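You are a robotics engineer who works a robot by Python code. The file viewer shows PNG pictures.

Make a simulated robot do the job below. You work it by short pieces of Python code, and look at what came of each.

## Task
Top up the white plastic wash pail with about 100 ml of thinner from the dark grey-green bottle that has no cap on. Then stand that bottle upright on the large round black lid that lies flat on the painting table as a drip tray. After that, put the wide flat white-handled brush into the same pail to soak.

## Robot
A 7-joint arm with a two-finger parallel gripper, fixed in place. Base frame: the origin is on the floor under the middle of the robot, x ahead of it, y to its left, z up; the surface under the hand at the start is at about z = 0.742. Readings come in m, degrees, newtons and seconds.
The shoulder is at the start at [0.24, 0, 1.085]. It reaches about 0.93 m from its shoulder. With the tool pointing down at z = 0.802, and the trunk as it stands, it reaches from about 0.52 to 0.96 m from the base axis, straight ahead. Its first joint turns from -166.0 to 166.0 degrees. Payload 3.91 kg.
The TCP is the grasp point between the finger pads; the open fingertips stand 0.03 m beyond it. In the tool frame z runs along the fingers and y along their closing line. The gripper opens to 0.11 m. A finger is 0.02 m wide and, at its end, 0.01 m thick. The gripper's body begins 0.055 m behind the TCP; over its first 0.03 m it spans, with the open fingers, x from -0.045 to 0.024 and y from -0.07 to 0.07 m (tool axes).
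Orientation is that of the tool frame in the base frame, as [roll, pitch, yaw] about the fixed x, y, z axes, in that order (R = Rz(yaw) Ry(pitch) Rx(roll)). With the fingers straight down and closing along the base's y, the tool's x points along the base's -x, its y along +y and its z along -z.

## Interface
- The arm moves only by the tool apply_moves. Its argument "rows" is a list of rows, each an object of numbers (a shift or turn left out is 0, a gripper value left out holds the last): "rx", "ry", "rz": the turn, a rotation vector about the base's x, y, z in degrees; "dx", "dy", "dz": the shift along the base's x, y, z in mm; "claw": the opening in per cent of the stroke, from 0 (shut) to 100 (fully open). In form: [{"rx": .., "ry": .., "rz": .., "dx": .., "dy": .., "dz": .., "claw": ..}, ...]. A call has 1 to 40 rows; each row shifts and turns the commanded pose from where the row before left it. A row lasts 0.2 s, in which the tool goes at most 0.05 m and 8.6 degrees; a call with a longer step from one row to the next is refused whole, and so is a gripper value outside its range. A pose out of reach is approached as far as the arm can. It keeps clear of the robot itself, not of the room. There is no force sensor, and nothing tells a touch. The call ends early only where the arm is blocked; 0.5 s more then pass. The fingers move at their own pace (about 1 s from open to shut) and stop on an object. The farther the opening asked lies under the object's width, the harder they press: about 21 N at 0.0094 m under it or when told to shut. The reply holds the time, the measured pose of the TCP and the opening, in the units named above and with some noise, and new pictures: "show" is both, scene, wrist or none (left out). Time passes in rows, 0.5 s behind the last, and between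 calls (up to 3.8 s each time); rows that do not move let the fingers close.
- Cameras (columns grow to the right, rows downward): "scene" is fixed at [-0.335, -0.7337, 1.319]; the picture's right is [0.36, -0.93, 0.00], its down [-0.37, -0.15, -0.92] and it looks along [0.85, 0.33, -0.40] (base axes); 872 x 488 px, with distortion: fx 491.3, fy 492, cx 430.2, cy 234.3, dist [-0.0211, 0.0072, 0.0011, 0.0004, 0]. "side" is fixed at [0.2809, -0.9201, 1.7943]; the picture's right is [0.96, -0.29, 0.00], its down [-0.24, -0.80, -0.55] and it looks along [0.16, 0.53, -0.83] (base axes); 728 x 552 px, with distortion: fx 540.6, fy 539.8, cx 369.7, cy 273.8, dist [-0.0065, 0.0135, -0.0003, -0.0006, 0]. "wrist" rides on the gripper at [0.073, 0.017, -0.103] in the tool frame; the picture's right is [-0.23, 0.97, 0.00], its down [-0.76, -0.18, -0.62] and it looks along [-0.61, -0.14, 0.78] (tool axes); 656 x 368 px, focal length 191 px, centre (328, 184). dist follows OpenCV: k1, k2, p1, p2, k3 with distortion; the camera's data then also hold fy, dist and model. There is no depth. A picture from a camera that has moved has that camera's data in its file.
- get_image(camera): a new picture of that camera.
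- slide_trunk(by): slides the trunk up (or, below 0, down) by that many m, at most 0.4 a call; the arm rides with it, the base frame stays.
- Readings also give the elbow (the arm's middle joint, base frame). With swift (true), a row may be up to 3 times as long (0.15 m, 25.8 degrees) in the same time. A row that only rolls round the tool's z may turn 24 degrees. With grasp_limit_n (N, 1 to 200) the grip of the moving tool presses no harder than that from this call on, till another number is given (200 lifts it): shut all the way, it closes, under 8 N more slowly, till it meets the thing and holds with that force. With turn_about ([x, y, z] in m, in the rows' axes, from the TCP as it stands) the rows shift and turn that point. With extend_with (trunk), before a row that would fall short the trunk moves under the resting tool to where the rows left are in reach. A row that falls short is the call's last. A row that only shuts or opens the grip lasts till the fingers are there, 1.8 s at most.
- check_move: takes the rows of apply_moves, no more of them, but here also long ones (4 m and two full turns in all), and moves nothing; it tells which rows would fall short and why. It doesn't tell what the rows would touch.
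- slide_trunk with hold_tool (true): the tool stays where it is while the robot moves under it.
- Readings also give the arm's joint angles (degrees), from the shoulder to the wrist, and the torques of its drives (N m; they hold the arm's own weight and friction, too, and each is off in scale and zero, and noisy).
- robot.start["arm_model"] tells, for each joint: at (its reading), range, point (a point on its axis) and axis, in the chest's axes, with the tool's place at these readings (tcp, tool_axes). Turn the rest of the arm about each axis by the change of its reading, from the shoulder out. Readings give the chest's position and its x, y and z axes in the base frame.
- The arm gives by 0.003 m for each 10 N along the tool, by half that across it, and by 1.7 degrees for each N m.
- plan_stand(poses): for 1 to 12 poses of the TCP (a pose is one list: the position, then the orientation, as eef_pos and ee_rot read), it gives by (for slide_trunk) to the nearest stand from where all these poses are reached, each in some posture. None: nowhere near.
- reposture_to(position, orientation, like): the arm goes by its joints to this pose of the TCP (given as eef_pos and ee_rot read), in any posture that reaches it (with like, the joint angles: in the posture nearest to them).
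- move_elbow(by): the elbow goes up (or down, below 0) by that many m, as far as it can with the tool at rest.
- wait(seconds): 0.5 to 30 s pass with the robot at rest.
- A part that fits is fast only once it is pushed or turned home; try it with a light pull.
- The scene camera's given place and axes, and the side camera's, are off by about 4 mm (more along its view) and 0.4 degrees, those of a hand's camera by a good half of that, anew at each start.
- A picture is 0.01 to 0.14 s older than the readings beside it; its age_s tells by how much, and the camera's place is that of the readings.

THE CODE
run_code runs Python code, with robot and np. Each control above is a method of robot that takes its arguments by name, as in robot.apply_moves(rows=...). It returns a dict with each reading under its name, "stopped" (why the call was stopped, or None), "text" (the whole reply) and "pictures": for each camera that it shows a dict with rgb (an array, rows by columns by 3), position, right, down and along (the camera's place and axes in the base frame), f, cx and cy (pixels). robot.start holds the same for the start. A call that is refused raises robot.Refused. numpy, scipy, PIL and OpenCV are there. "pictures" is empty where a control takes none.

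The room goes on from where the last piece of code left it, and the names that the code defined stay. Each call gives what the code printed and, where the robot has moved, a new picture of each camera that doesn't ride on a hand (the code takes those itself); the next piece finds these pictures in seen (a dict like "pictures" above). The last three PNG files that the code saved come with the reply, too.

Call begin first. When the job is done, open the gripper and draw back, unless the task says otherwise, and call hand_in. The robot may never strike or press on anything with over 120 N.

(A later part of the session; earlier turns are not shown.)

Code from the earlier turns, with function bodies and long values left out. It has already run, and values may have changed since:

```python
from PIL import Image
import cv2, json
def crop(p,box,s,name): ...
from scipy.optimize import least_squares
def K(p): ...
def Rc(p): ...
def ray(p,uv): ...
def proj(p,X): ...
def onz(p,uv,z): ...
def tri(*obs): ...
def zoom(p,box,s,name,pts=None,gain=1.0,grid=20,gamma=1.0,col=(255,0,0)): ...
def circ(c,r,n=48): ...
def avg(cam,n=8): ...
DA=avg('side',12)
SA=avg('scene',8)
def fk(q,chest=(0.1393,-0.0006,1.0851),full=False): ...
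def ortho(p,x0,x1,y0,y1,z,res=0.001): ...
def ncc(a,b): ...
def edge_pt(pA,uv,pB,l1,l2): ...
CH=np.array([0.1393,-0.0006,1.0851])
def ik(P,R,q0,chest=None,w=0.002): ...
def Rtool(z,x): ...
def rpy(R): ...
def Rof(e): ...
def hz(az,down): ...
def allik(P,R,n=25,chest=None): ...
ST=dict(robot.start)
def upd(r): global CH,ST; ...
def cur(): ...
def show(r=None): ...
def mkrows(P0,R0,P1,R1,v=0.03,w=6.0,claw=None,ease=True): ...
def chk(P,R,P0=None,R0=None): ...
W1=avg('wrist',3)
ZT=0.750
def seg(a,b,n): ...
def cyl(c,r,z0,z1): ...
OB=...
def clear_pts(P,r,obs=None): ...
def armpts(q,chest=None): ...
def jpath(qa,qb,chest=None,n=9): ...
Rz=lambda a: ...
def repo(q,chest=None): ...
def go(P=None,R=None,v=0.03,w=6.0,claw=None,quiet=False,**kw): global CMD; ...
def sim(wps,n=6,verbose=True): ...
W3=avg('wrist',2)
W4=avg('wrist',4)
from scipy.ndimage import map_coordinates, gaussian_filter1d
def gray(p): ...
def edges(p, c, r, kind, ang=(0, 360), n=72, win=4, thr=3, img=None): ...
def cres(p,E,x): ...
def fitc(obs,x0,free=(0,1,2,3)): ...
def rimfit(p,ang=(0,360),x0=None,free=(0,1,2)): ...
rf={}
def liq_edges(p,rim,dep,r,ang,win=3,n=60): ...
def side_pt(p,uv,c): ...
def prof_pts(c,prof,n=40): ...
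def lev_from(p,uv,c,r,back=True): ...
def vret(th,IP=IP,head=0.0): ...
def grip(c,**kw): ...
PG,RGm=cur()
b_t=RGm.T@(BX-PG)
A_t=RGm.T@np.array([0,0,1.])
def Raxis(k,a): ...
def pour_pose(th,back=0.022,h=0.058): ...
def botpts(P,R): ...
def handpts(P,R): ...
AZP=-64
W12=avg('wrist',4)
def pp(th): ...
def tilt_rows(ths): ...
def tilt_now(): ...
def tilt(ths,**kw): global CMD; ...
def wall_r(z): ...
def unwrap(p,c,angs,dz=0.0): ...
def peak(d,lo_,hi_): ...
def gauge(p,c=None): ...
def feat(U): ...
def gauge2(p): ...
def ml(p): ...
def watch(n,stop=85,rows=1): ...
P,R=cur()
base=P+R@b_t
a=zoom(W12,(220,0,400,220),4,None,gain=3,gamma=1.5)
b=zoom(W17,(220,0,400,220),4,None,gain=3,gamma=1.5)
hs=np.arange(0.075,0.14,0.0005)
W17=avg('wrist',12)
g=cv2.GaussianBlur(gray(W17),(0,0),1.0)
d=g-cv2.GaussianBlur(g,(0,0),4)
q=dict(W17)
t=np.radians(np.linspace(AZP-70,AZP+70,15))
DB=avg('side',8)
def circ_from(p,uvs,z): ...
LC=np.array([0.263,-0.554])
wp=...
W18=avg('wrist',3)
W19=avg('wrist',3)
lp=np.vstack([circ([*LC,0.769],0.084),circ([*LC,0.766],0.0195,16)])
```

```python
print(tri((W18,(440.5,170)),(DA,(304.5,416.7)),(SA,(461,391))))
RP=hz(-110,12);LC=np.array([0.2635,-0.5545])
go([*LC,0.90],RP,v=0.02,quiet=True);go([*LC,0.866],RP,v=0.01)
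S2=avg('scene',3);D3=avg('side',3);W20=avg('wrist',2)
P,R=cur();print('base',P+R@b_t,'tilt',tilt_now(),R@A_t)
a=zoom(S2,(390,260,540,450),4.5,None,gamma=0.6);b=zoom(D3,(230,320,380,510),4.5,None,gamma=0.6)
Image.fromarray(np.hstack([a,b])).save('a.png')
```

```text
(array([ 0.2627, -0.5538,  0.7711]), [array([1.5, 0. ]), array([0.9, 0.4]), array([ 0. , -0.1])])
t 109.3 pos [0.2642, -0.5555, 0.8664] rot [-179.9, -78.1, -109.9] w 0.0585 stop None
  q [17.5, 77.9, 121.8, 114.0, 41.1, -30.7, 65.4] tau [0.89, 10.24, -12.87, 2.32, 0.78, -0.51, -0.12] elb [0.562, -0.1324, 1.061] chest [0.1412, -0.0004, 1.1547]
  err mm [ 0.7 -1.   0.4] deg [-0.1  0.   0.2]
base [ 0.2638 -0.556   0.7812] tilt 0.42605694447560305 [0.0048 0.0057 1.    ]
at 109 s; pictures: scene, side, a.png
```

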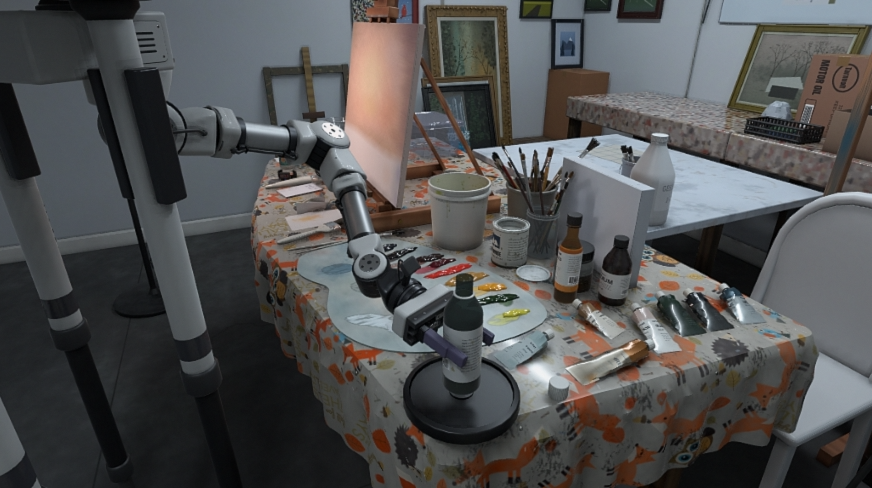

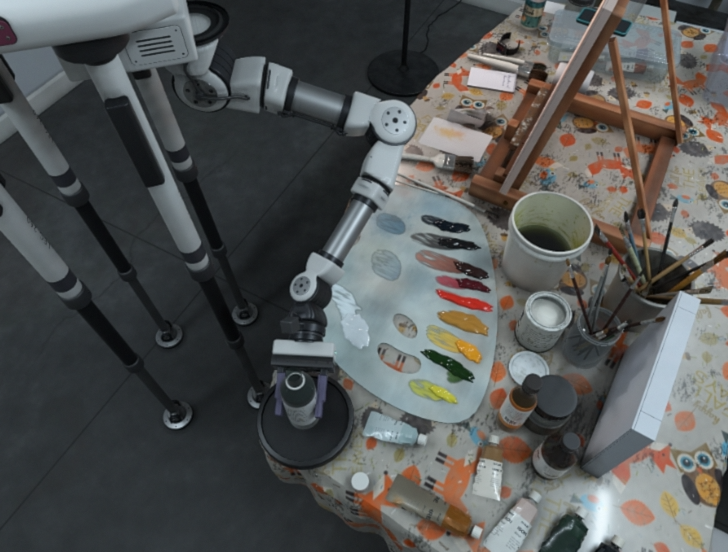

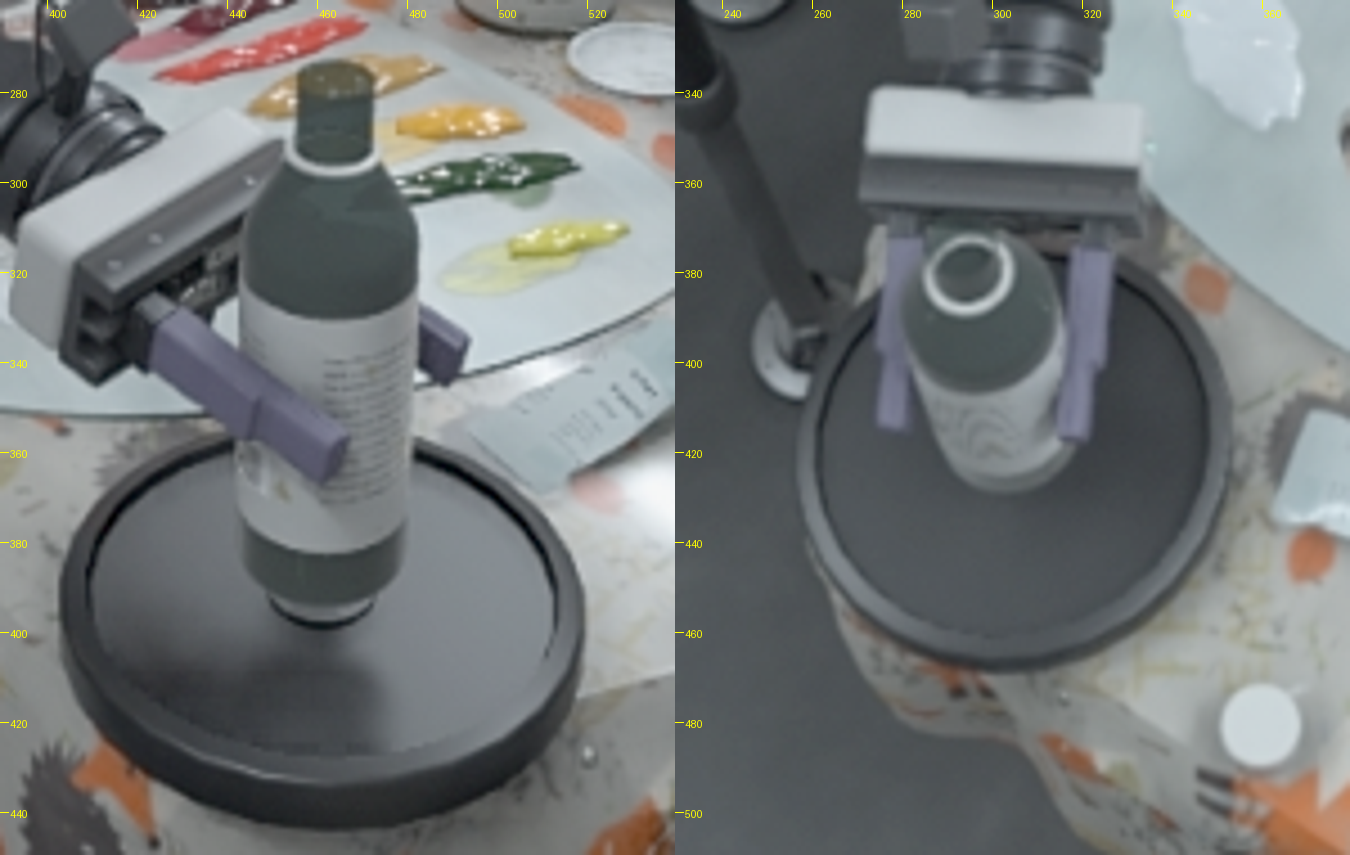

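```python
def jz(q):
    q=np.array(q,float);J=[]
    for i in range(7):
        d=np.zeros(7);d[i]=0.01;J.append((fk(q+d,CH)[0]-fk(q-d,CH)[0])/np.radians(0.02))
    return np.array(J)
def descend(xy,zs,R,thr=3.0,base=2):
    T=[]
    for z in zs:
        go([*xy,z],R,v=0.01,quiet=True);tau=np.array(ST['joint torques']);T.append(tau)
        J=jz(ST['joint angles'])[:,2];w=np.array([0,1,1,1,6,6,0])**2
        t0=np.mean(T[:base],0);F=-((tau-t0)*J*w).sum()/(J*J*w).sum()
        print(round(z,4),ST['eef_pos'],ST['ee_rot'],tau,'Fz',F.round(1))
        if len(T)>base and F>thr: break
descend(LC,np.arange(0.863,0.8485,-0.0015),RP,thr=3.0,base=3)
S3=avg('scene',3);W21=avg('wrist',2)
a=zoom(S3,(400,260,530,450),4.5,None,gamma=0.6);b=zoom(W21,(220,0,410,190),4.5,None,gamma=0.7)
Image.fromarray(np.hstack([a,b])).save('a.png')
```

```text
0.863 [0.2621, -0.5561, 0.8641] [-179.9, -78.1, -110.0] [  0.15  10.35 -13.22   2.38   0.74  -0.57  -0.15] Fz -0.0
0.8615 [0.2636, -0.5554, 0.8622] [179.9, -78.0, -110.1] [ -0.42  10.37 -13.18   2.39   0.79  -0.5   -0.17] Fz 0.0
0.86 [0.2637, -0.5555, 0.8594] [179.9, -78.0, -110.0] [  0.12  10.25 -12.9    2.44   0.83  -0.46  -0.19] Fz 0.1
0.8585 [0.2635, -0.5548, 0.8586] [179.8, -78.0, -110.0] [ -0.24  10.35 -13.09   2.37   0.82  -0.49  -0.17] Fz -0.0
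0.857 [0.2631, -0.5559, 0.857] [179.9, -78.0, -110.1] [  0.51  10.18 -12.35   1.99   0.57  -0.41  -0.19] Fz 1.7
0.8555 [0.2631, -0.5559, 0.8569] [-179.9, -78.1, -110.1] [  0.65   9.6  -10.26   1.34   0.35  -0.37  -0.11] Fz 4.0
at 112 s; pictures: scene, side, a.png
```

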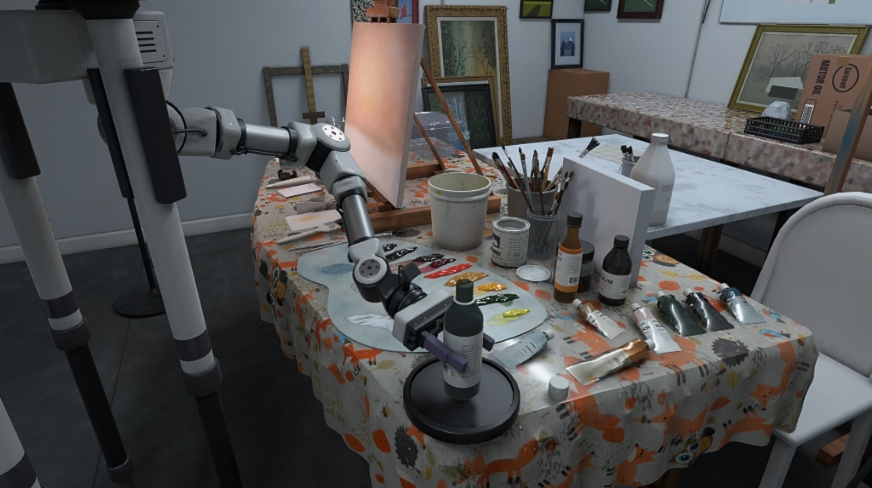

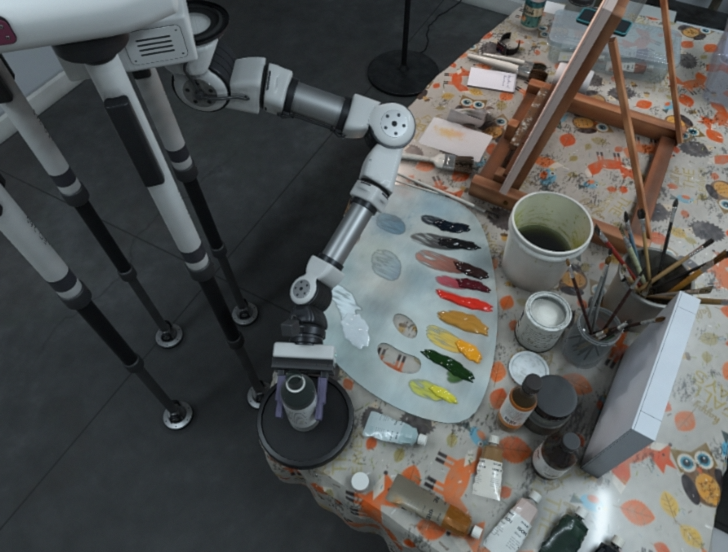

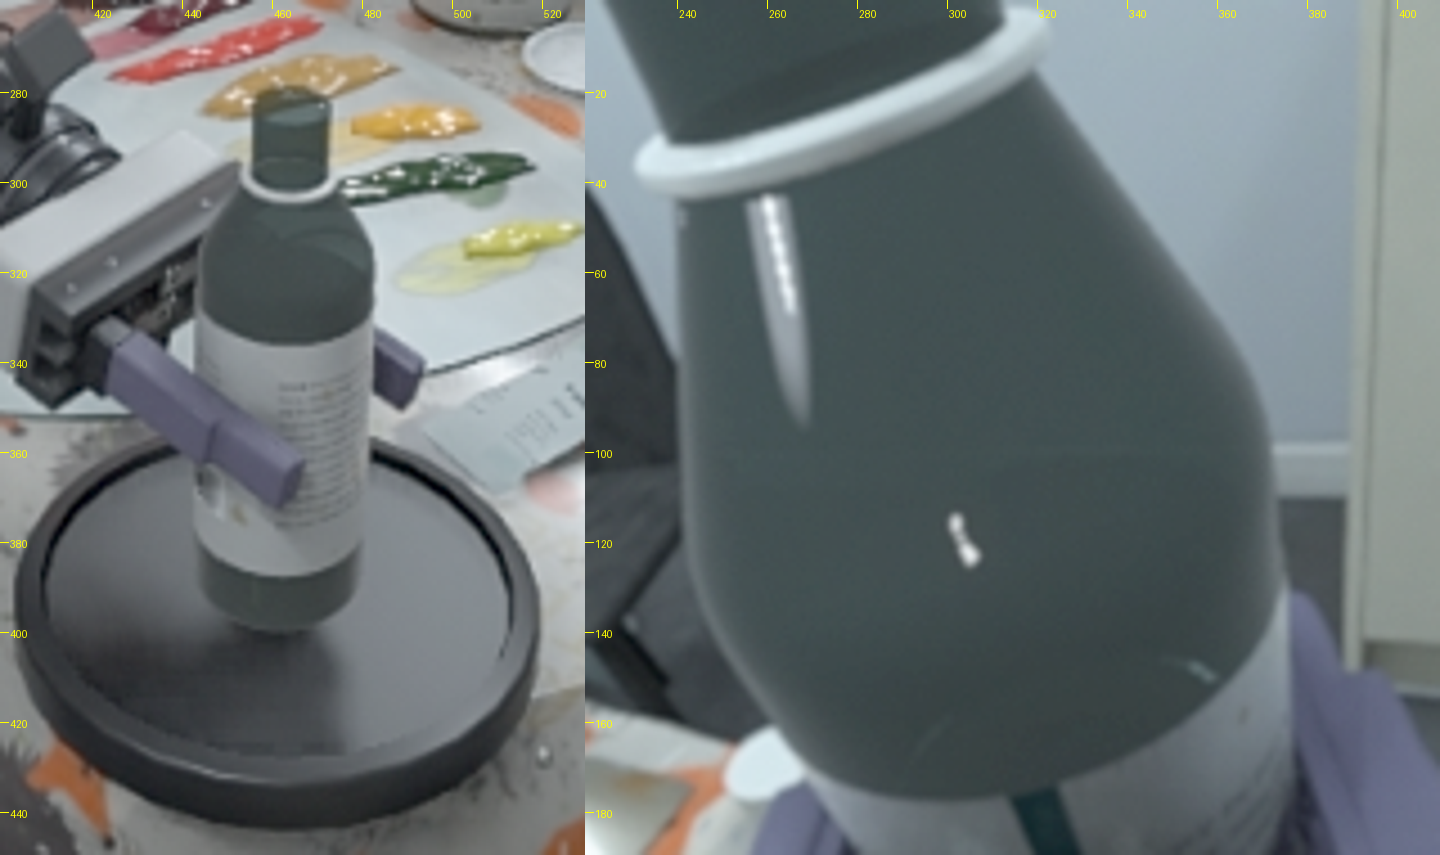

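```python
grip(50);grip(55);grip(62);upd(robot.wait(seconds=1))
S4=avg('scene',2);W22=avg('wrist',2)
grip(100)
a=zoom(S4,(400,260,530,450),4.5,None,gamma=0.6);b=zoom(W22,(220,0,410,190),4.5,None,gamma=0.7)
Image.fromarray(np.hstack([a,b])).save('a.png')
```

```text
t 112.9 pos [0.2629, -0.5559, 0.8569] rot [-179.4, -78.0, -110.5] w 0.0588 stop None
  q [18.1, 77.2, 122.6, 112.7, 42.9, -30.9, 64.1] tau [0.03, 10.08, -9.91, 1.74, 0.34, -0.2, -0.17] elb [0.5579, -0.1367, 1.0589] chest [0.1406, -0.0001, 1.1556]
t 113.7 pos [0.2632, -0.557, 0.856] rot [-179.4, -77.9, -110.5] w 0.0604 stop None
  q [18.1, 77.1, 122.6, 112.7, 42.9, -30.9, 64.1] tau [-0.04, 9.99, -11.79, 2.28, 0.6, -0.36, -0.19] elb [0.5579, -0.1367, 1.0589] chest [0.1407, -0.0002, 1.1556]
t 114.5 pos [0.2632, -0.557, 0.856] rot [-179.4, -77.9, -110.4] w 0.0686 stop None
  q [18.1, 77.1, 122.6, 112.7, 42.9, -30.9, 64.1] tau [0.24, 10.27, -11.8, 2.31, 0.59, -0.35, -0.15] elb [0.5579, -0.1367, 1.0589] chest [0.1407, -0.0002, 1.1556]
t 116.3 pos [0.2632, -0.557, 0.856] rot [-179.4, -77.9, -110.5] w 0.1094 stop None
  q [18.1, 77.1, 122.6, 112.7, 42.9, -30.9, 64.1] tau [0.17, 10.08, -11.47, 2.14, 0.59, -0.35, -0.16] elb [0.5579, -0.1367, 1.0589] chest [0.1407, -0.0002, 1.1556]
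at 116 s; pictures: scene, side, a.png
```

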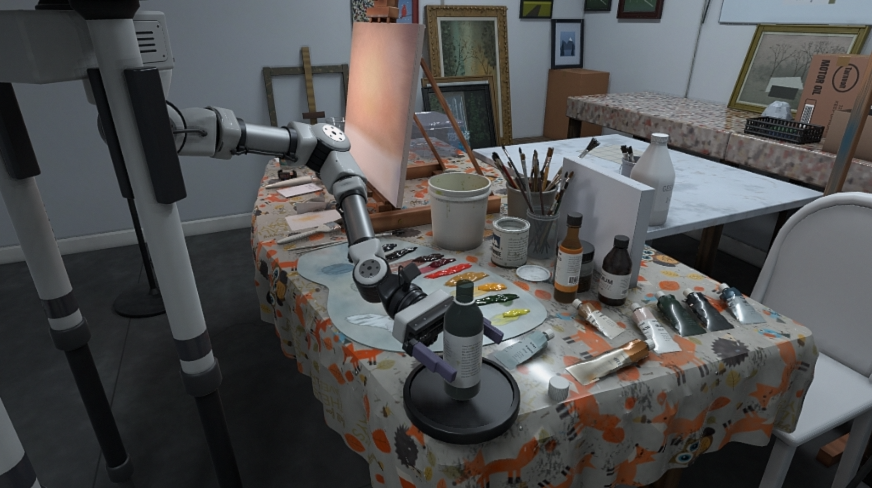

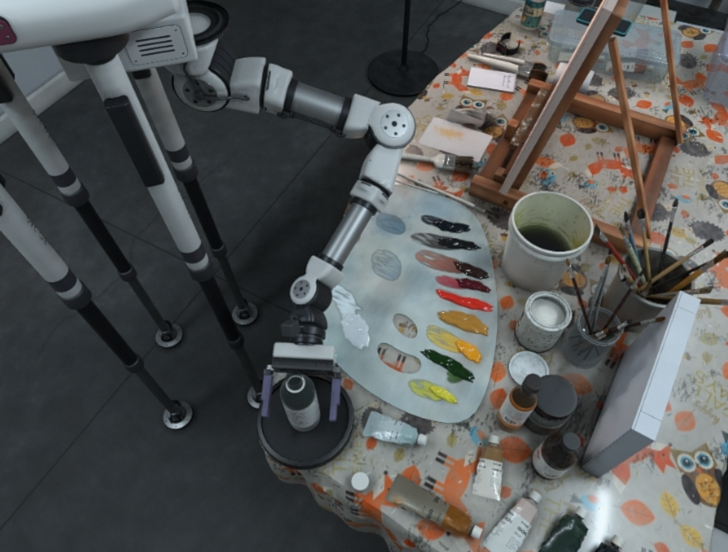

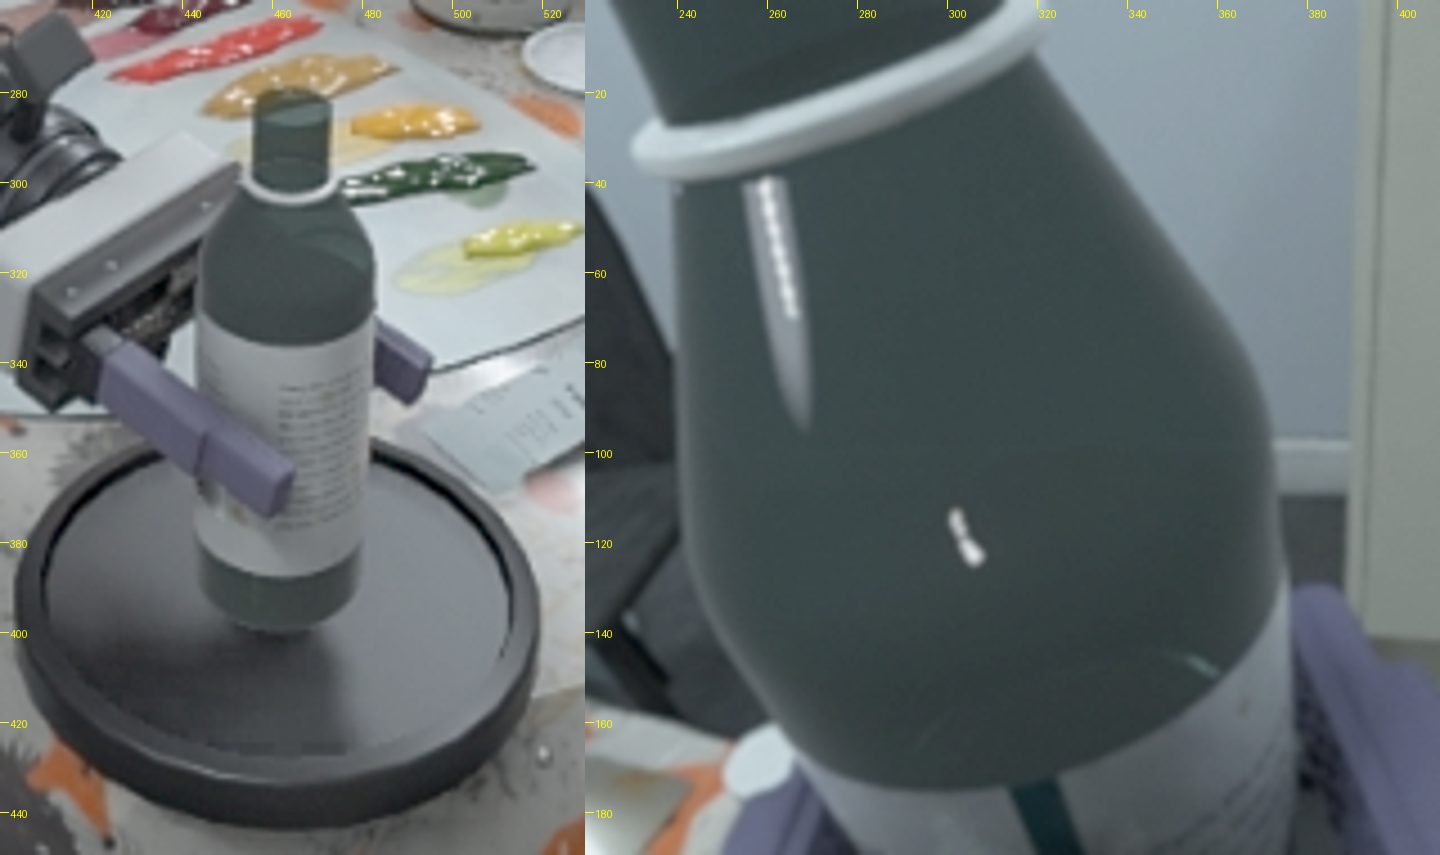

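```python
hb=np.array([0.342,0.94])
go([*(LC+0.085*hb),0.875],RP,v=0.015)
go([0.36,-0.45,1.0],hz(-100,20),v=0.03)
OB['bottle']=cyl(LC,0.031,ZT,0.97)
AB=-28.5
wp=[([0.58,-0.30,1.05],hz(-60,40)),([0.66,-0.08,1.03],hz(-35,50)),([0.65,0.09,0.92],hz(AB,55)),([0.655,0.087,0.78],hz(AB,42)),([0.66,0.05,1.0],hz(AB,45)),([0.66,-0.15,1.12],hz(-25,80)),([0.70,-0.32,1.15],hz(-20,105)),([0.79,-0.335,1.15],hz(-20,105)),([0.795,-0.335,0.95],hz(-20,105))]
sim(wp,n=3)
```

```text
t 118.5 pos [0.2932, -0.4751, 0.8744] rot [-179.3, -77.9, -110.6] w 0.1094 stop None
  q [4.4, 80.6, 127.2, 125.4, 47.7, -30.1, 64.6] tau [0.77, 8.81, -10.24, 3.28, 0.49, -0.39, -0.11] elb [0.5877, -0.055, 1.0769] chest [0.1407, -0.0002, 1.1556]
  err mm [ 0.6 -0.5 -0.6] deg [ 0.  -0.2  0.1]
t 120.7 pos [0.361, -0.4517, 0.9986] rot [179.9, -69.9, -99.9] w 0.1094 stop None
  q [-1.5, 109.8, 116.1, 139.4, 18.2, -33.4, 62.4] tau [-0.06, 8.79, -9.61, -0.49, 0.66, -0.45, -0.12] elb [0.5843, -0.0209, 1.2606] chest [0.1406, -0.0003, 1.1556]
  err mm [ 1.  -1.7 -1.4] deg [0.1 0.  0. ]
sim [ 0.58 -0.3   1.05] [-37. 124.  98. 141. -47. -31.  97.] 0.002 elb [0.5  0.15 1.35] (np.float64(0.135), 'bottle')
sim [ 0.66 -0.08  1.03] [-69. 124.  97. 140. -71. -30. 123.] 0.001 elb [0.38 0.27 1.35] (np.float64(0.17), 'canvas')
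sim [0.65 0.09 0.92] [-81. 120. 119. 134. -65. -18. 139.] 0.0 elb [0.32 0.31 1.32] (np.float64(0.126), 'table')
sim [0.655 0.087 0.78 ] [-91.  82. 127. 124. -30. -21. 142.] 0.0 elb [0.26 0.35 1.08] (np.float64(-0.011), 'table')
sim [0.66 0.05 1.  ] [-89. 115. 102. 139. -66. -23. 137.] 0.001 elb [0.28 0.33 1.3 ] (np.float64(0.062), 'table')
sim [ 0.66 -0.15  1.12] [ -46.  124.   84.  116. -116.  -74.  134.] 0.0 elb [0.47 0.19 1.36] (np.float64(0.146), 'canvas')
sim [ 0.7  -0.32  1.15] [  -1.  116.   98.   67. -128. -104.  134.] 0.001 elb [ 0.57 -0.03  1.31] (np.float64(0.118), 'canvas')
sim [ 0.79  -0.335  1.15 ] [  21.  110.  113.   20. -124. -115.  159.] 0.007 elb [ 0.55 -0.15  1.26] (np.float64(0.06), 'canvas')
sim [ 0.795 -0.335  0.95 ] [  12.   98.  115.   41. -122.  -94.  152.] 0.0 elb [ 0.58 -0.11  1.19] (np.float64(-0.009), 'pail')
every row is in reach
at 121 s; pictures: scene, side
```

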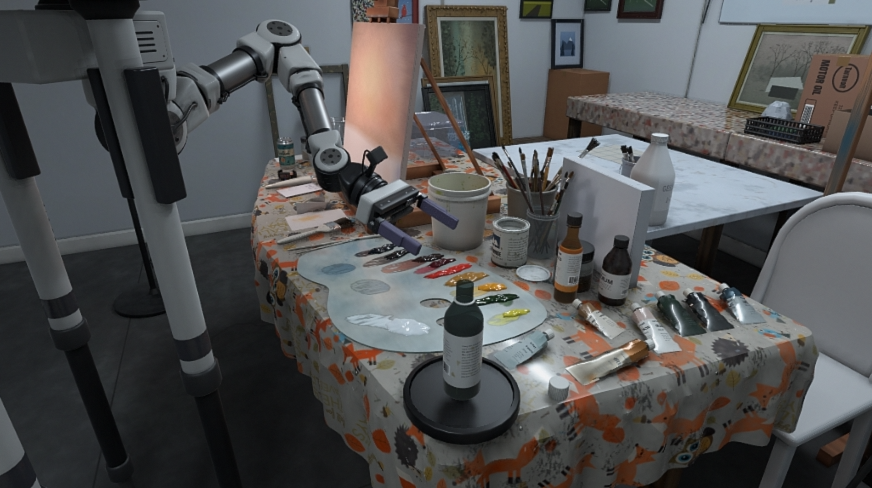

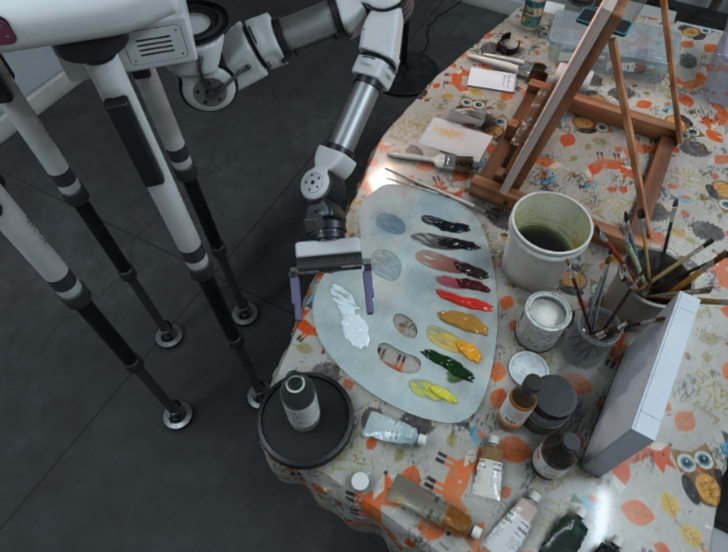

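```python
go([0.60,-0.30,1.03],hz(-60,40),quiet=True);go([0.68,-0.08,1.0],hz(-35,50),quiet=True)
go([0.68,0.075,0.90],hz(AB,58));W23=avg('wrist',3)
go([0.635,0.10,0.83],hz(AB,45),v=0.02,claw=50);upd(robot.wait(seconds=0.5));W24=avg('wrist',3)
zoom(W23,(180,0,480,230),4,'a.png',gamma=0.8);zoom(W24,(180,0,480,230),4,'b.png',gamma=0.8)
```

```text
t 129.0 pos [0.6805, 0.0747, 0.9002] rot [179.6, -31.9, -28.6] w 0.1094 stop None
  q [-76.4, 108.4, 116.2, 127.9, -69.7, -29.2, 146.5] tau [0.57, 9.77, -10.32, -1.26, 0.31, 0.37, -0.19] elb [0.3544, 0.3291, 1.2627] chest [0.1403, -0.0, 1.1636]
  err mm [ 0.5 -0.3  0.2] deg [-0.3  0.3 -0.3]
t 131.0 pos [0.6357, 0.0997, 0.8308] rot [-179.7, -44.7, -29.2] w 0.0553 stop None
  q [-92.5, 90.2, 124.2, 129.9, -40.4, -22.6, 145.9] tau [0.34, 9.83, -10.09, 2.08, 0.15, 0.55, -0.19] elb [0.2532, 0.3625, 1.1413] chest [0.1403, -0.0, 1.1637]
  err mm [ 0.7 -0.3  0.8] deg [ 0.3  0.2 -0.5]
at 132 s; pictures: scene, side, a.png, b.png
```

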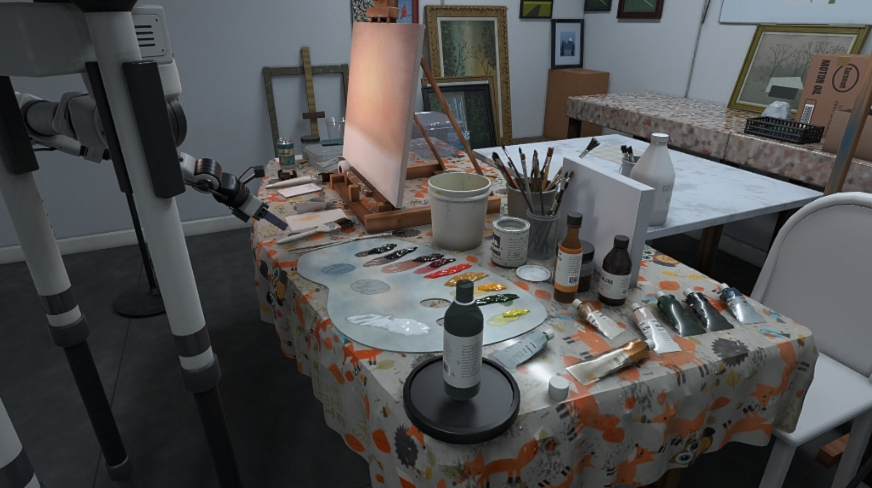

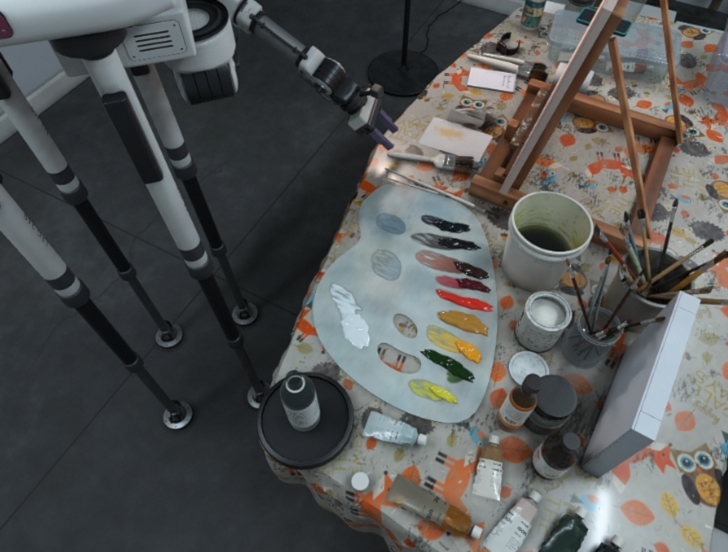

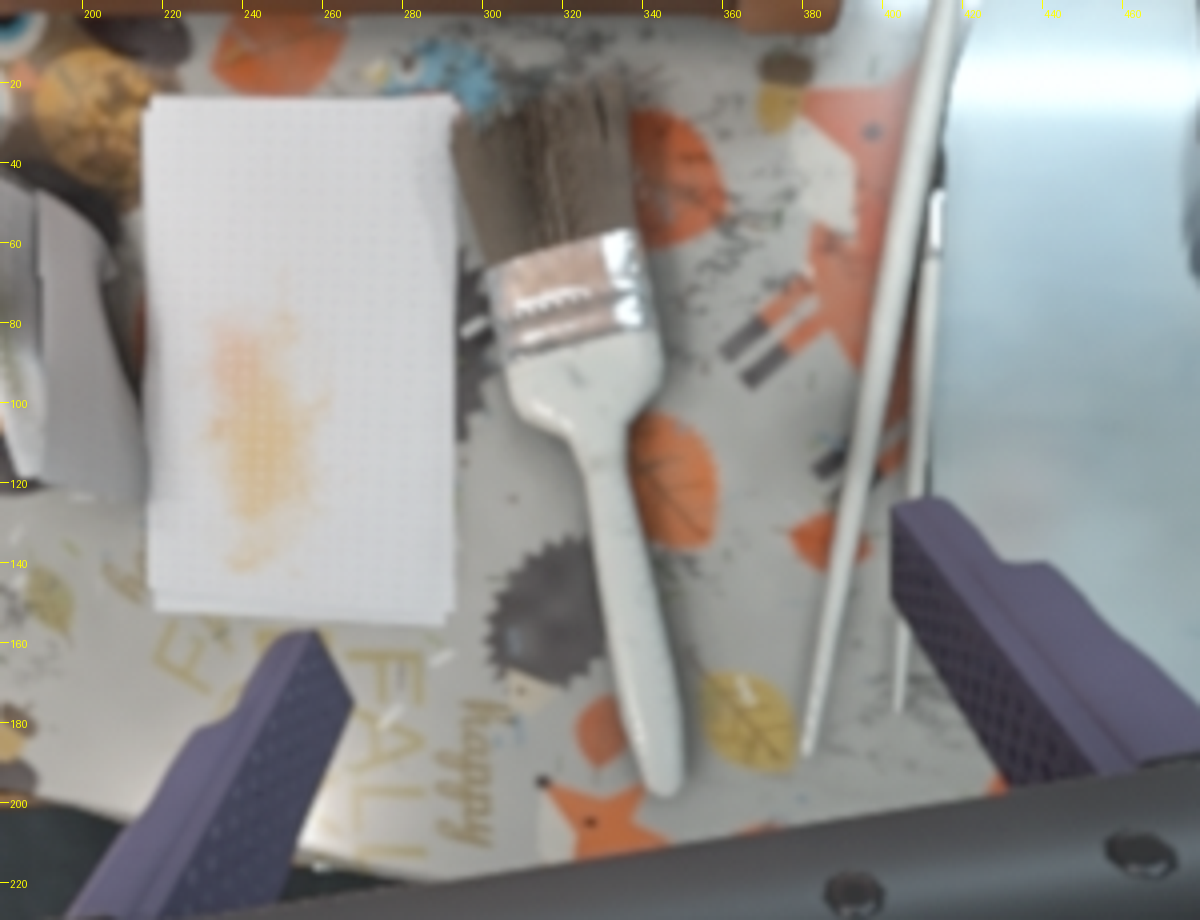

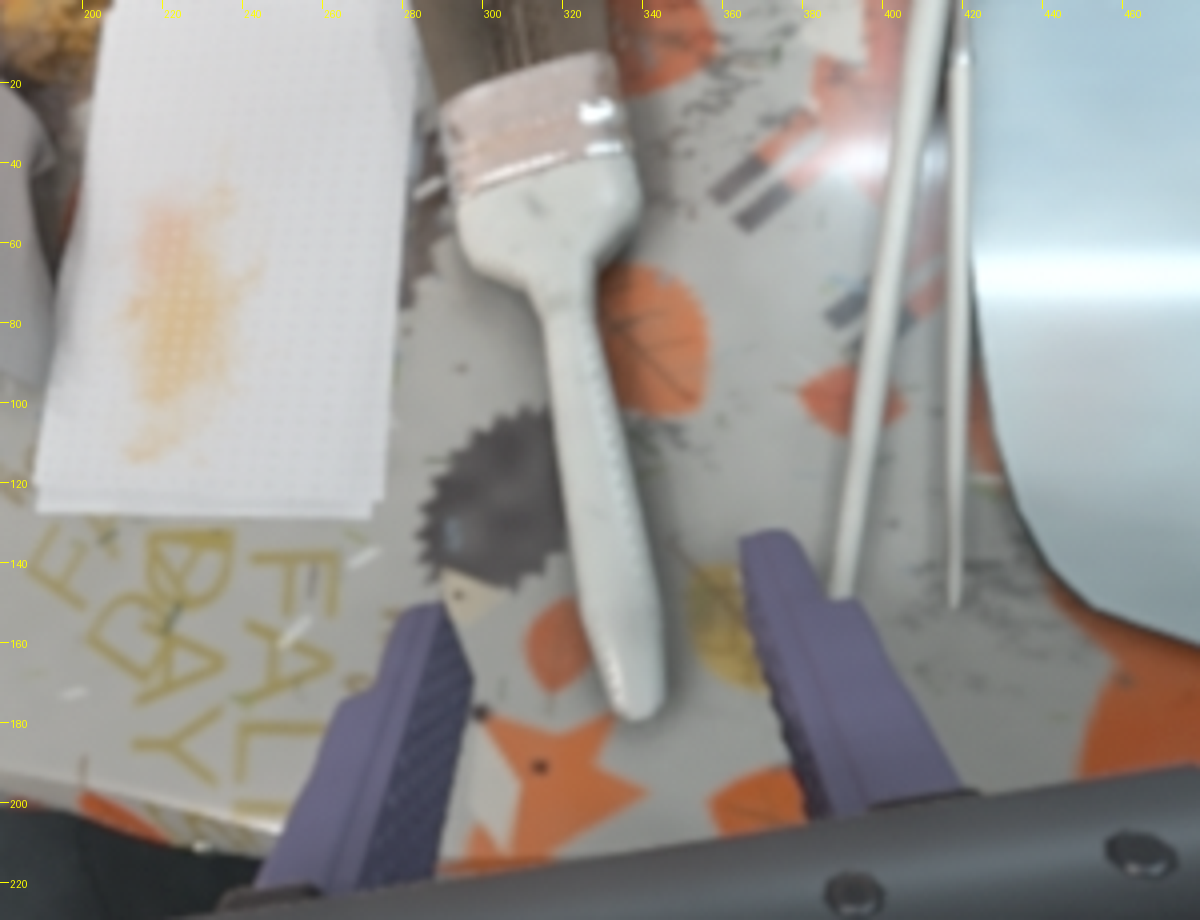

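```python
print('end',tri((W23,(345.7,198.3)),(W24,(339,179)),(W1,(327,26.5))))
print('mark',tri((W23,(323.5,93)),(W24,(313,51))))
print('fox nose',tri((W23,(315.3,195)),(W24,(299.7,177.5))),'eye',tri((W23,(327.2,205)),(W24,(314.5,191)),(W1,(353.5,27.7))))
print('dot',tri((W23,(307.5,124)),(W24,(294.6,91.4))))
for z in(0.756,0.76):
    print(z,'handle L/R',[onz(W24,uv,z) for uv in[(324,150),(344,146),(316,88),(329.5,85),(339,179)]])
    print('  tip',[onz(W23,uv,z) for uv in[(292,32),(314,25),(335,19)]],'thin end',onz(W23,(381,188),0.753))
zoom(avg('scene',3),(260,190,370,260),10,'a.png')
```

```text
end (array([0.6413, 0.0953, 0.7538]), [array([0.3, 0.5]), array([0.4, 0.5]), array([0.2, 1.6])])
mark (array([0.772 , 0.0272, 0.7606]), [array([-0.3,  0.1]), array([ 0.4, -0.1])])
fox nose (array([0.6735, 0.1292, 0.7451]), [array([-0.1,  0. ]), array([ 0.1, -0. ])]) eye (array([0.6497, 0.1262, 0.7429]), [array([-0.3,  0.5]), array([0.2, 1.1]), array([-1. ,  1.7])])
dot (array([0.7602, 0.0703, 0.7454]), [array([-0.1,  0. ]), array([ 0.2, -0.1])])
0.756 handle L/R [array([0.6766, 0.0881, 0.756 ]), array([0.6658, 0.0691, 0.756 ]), array([0.7383, 0.0511, 0.756 ]), array([0.7303, 0.0378, 0.756 ]), array([0.6416, 0.0953, 0.756 ])]
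  tip [array([0.8606, 0.008 , 0.756 ]), array([ 0.8463, -0.0188,  0.756 ]), array([ 0.8326, -0.0431,  0.756 ])] thin end [0.6225 0.0474 0.753 ]
0.76 handle L/R [array([0.6752, 0.0883, 0.76  ]), array([0.6647, 0.0696, 0.76  ]), array([0.7357, 0.0519, 0.76  ]), array([0.7279, 0.039 , 0.76  ]), array([0.641 , 0.0953, 0.76  ])]
  tip [array([0.8579, 0.0088, 0.76  ]), array([ 0.8439, -0.0177,  0.76  ]), array([ 0.8303, -0.0416,  0.76  ])] thin end [0.6225 0.0474 0.753 ]
at 132 s; pictures: a.png
```

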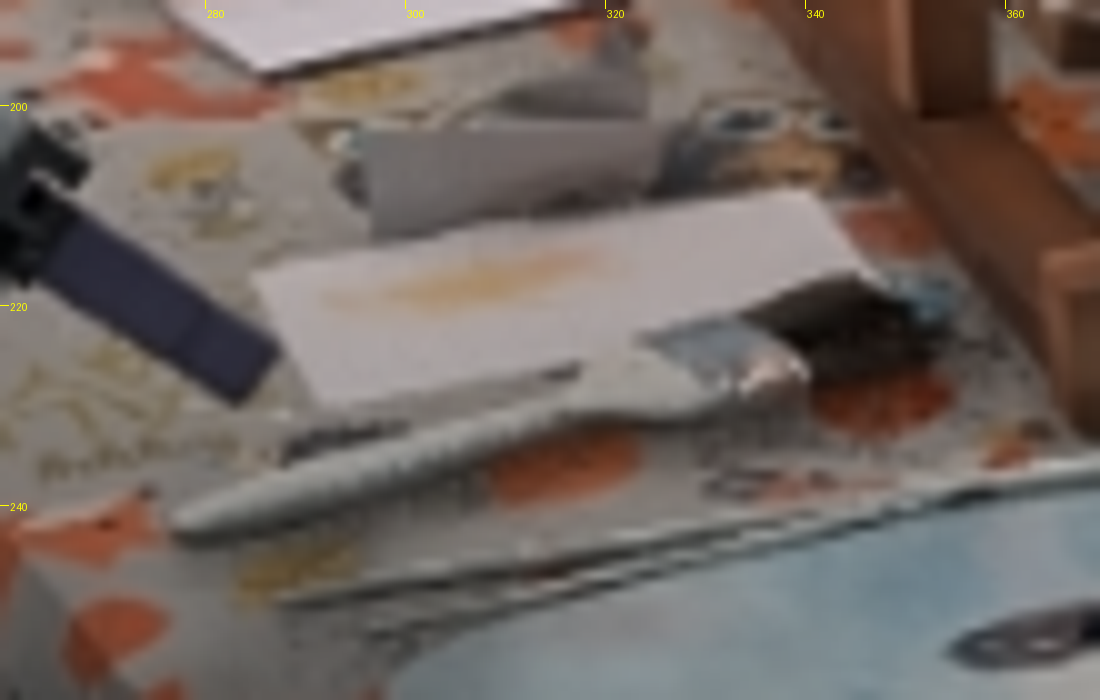

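```python
AB=-28.7;hB=np.array([np.cos(np.radians(AB)),np.sin(np.radians(AB))]);E0=np.array([0.6415,0.0953])
RB=hz(AB,45);GB=E0+0.026*hB
go([*GB,0.80],RB,v=0.015,claw=38);go([*GB,0.786],RB,v=0.01)
W25=avg('wrist',2)
descend(GB,np.arange(0.7835,0.7715,-0.0012),RB,thr=1.5,base=3)
W26=avg('wrist',2)
a=zoom(W25,(250,20,420,230),4,None,gamma=0.8);b=zoom(W26,(250,20,420,230),4,None,gamma=0.8)
Image.fromarray(np.hstack([a,b])).save('a.png')
zoom(avg('scene',2),(250,190,360,260),10,'b.png')
```

```text
t 133.3 pos [0.6624, 0.0816, 0.7993] rot [179.8, -45.0, -28.8] w 0.0416 stop None
  q [-88.1, 83.6, 124.1, 124.3, -38.5, -24.6, 146.1] tau [0.69, 8.93, -10.67, 2.24, 0.32, 0.5, -0.21] elb [0.2817, 0.35, 1.1021] chest [0.1402, 0.0003, 1.1621]
  err mm [-1.9 -1.2 -0.7] deg [-0.1  0.1 -0.2]
t 134.6 pos [0.6653, 0.0824, 0.7856] rot [179.8, -45.0, -28.8] w 0.0416 stop None
  q [-87.8, 81.8, 125.1, 122.7, -36.8, -24.3, 146.2] tau [0.26, 9.21, -10.72, 2.46, 0.31, 0.51, -0.21] elb [0.2843, 0.3506, 1.0899] chest [0.1403, 0.0003, 1.1621]
  err mm [ 1.  -0.4 -0.4] deg [-0.1  0.1 -0.2]
0.7835 [0.6657, 0.0821, 0.7827] [179.8, -45.0, -28.8] [  0.26   9.03 -10.27   2.36   0.32   0.62  -0.12] Fz -0.0
0.7823 [0.664, 0.0824, 0.7805] [179.8, -45.0, -28.8] [  0.34   9.09 -10.56   2.37   0.35   0.6   -0.14] Fz -0.0
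0.7811 [0.6641, 0.0815, 0.78] [179.8, -45.0, -28.8] [  0.14   9.08 -10.45   2.24   0.32   0.61  -0.15] Fz 0.0
0.7799 [0.665, 0.0809, 0.7803] [179.8, -45.0, -28.8] [  0.09   8.97 -10.57   2.38   0.33   0.62  -0.13] Fz -0.1
0.7787 [0.6652, 0.0806, 0.7788] [179.8, -45.0, -28.8] [  0.33   9.07 -10.48   2.28   0.34   0.6   -0.14] Fz 0.0
0.7775 [0.6635, 0.0824, 0.7779] [179.8, -45.1, -28.8] [-0.71  8.79 -9.15  1.69  0.27  0.24 -0.16] Fz 3.0
at 138 s; pictures: scene, side, a.png, b.png
```

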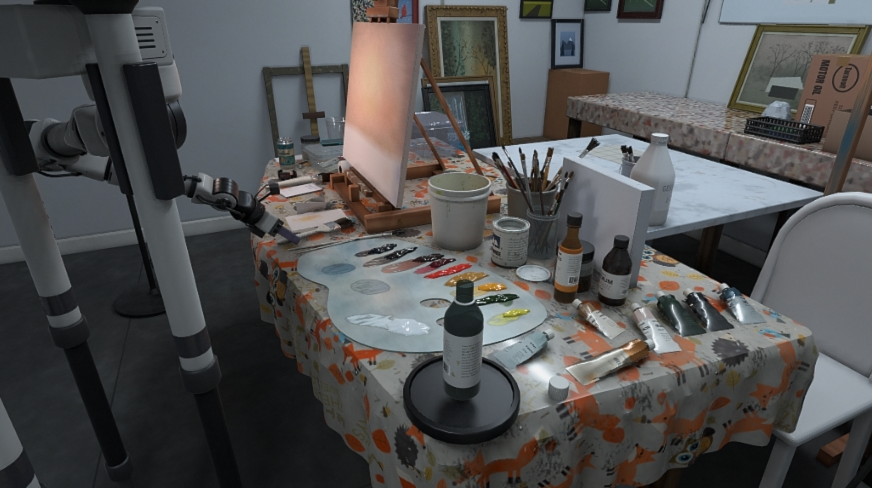

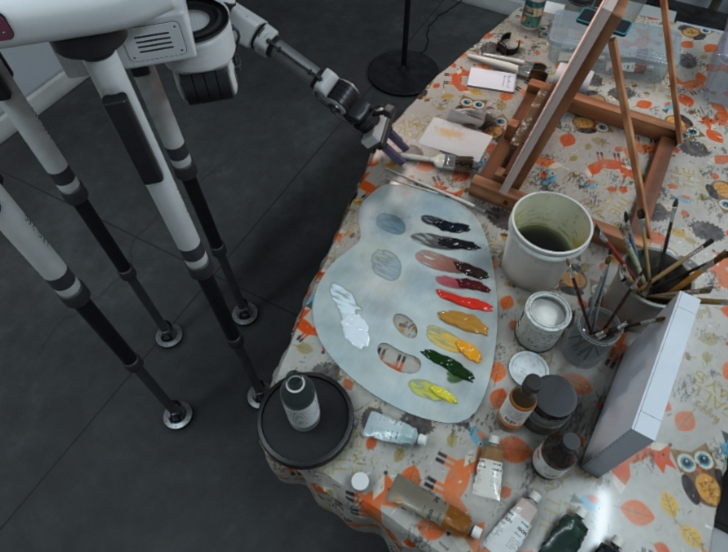

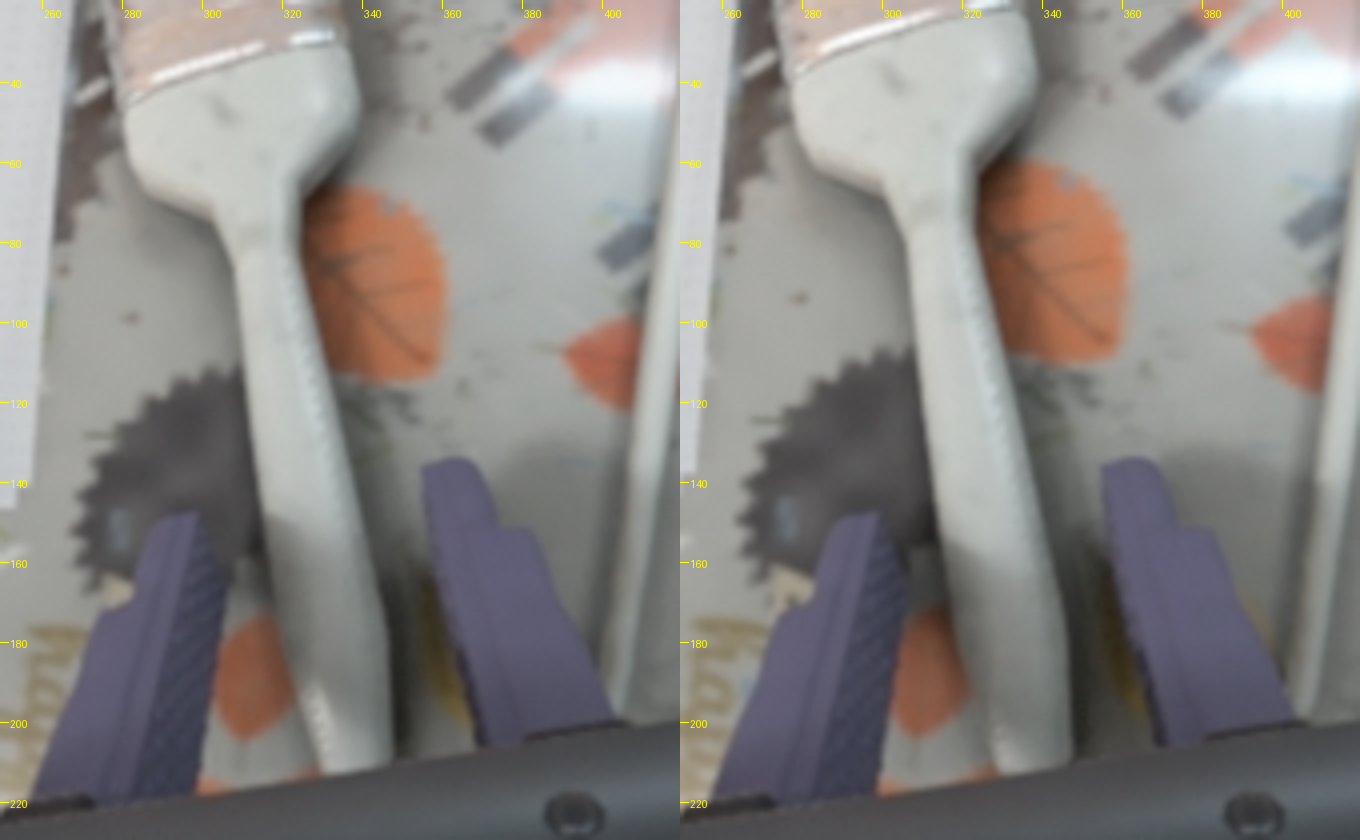

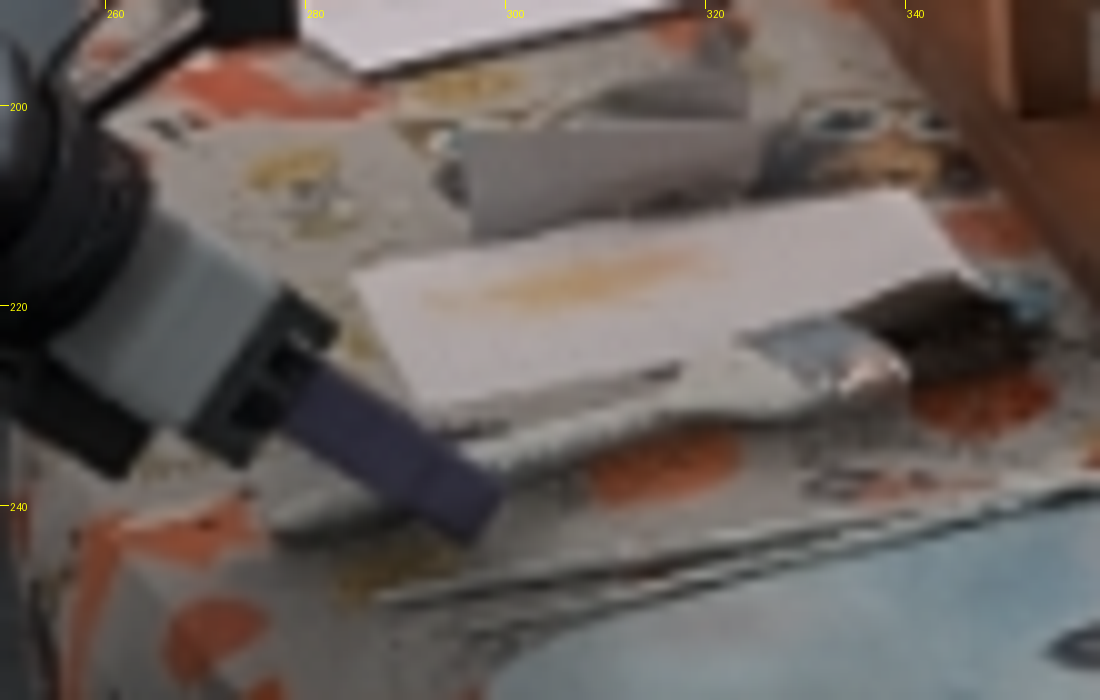

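```python
go([*GB,0.7792],RB,v=0.01,quiet=True)
grip(24);grip(0)
PB,RBm=cur();W27=avg('wrist',2)
go([*GB,0.815],RB,v=0.01)
W28=avg('wrist',2)
a=zoom(W27,(250,0,420,230),4,None,gamma=0.8);b=zoom(W28,(250,0,420,230),4,None,gamma=0.8)
Image.fromarray(np.hstack([a,b])).save('a.png')
zoom(avg('scene',2),(250,180,360,250),10,'b.png')
```

```text
t 138.9 pos [0.6656, 0.0824, 0.779] rot [179.8, -45.0, -28.7] w 0.0266 stop None
  q [-87.7, 81.2, 125.6, 121.9, -36.2, -23.9, 146.2] tau [0.21, 9.3, -10.45, 2.37, 0.24, 0.56, -0.15] elb [0.2835, 0.3512, 1.0875] chest [0.1403, 0.0003, 1.1621]
t 139.7 pos [0.6656, 0.0823, 0.7789] rot [179.8, -45.0, -28.7] w 0.0193 stop None
  q [-87.7, 81.2, 125.6, 121.9, -36.2, -23.9, 146.2] tau [0.42, 9.61, -10.45, 2.4, 0.2, 0.55, -0.17] elb [0.2835, 0.3512, 1.0875] chest [0.1403, 0.0003, 1.1621]
t 141.6 pos [0.6653, 0.0811, 0.8155] rot [179.8, -44.8, -28.7] w 0.0192 stop None
  q [-87.8, 85.6, 122.7, 125.8, -40.0, -25.3, 145.3] tau [-0.26, 9.77, -11.41, 2.1, 0.39, 0.58, -0.19] elb [0.2869, 0.3545, 1.1137] chest [0.1404, 0.0003, 1.1617]
  err mm [ 1.  -1.7  0.5] deg [-0.   0.2 -0.1]
at 142 s; pictures: scene, side, a.png, b.png
```

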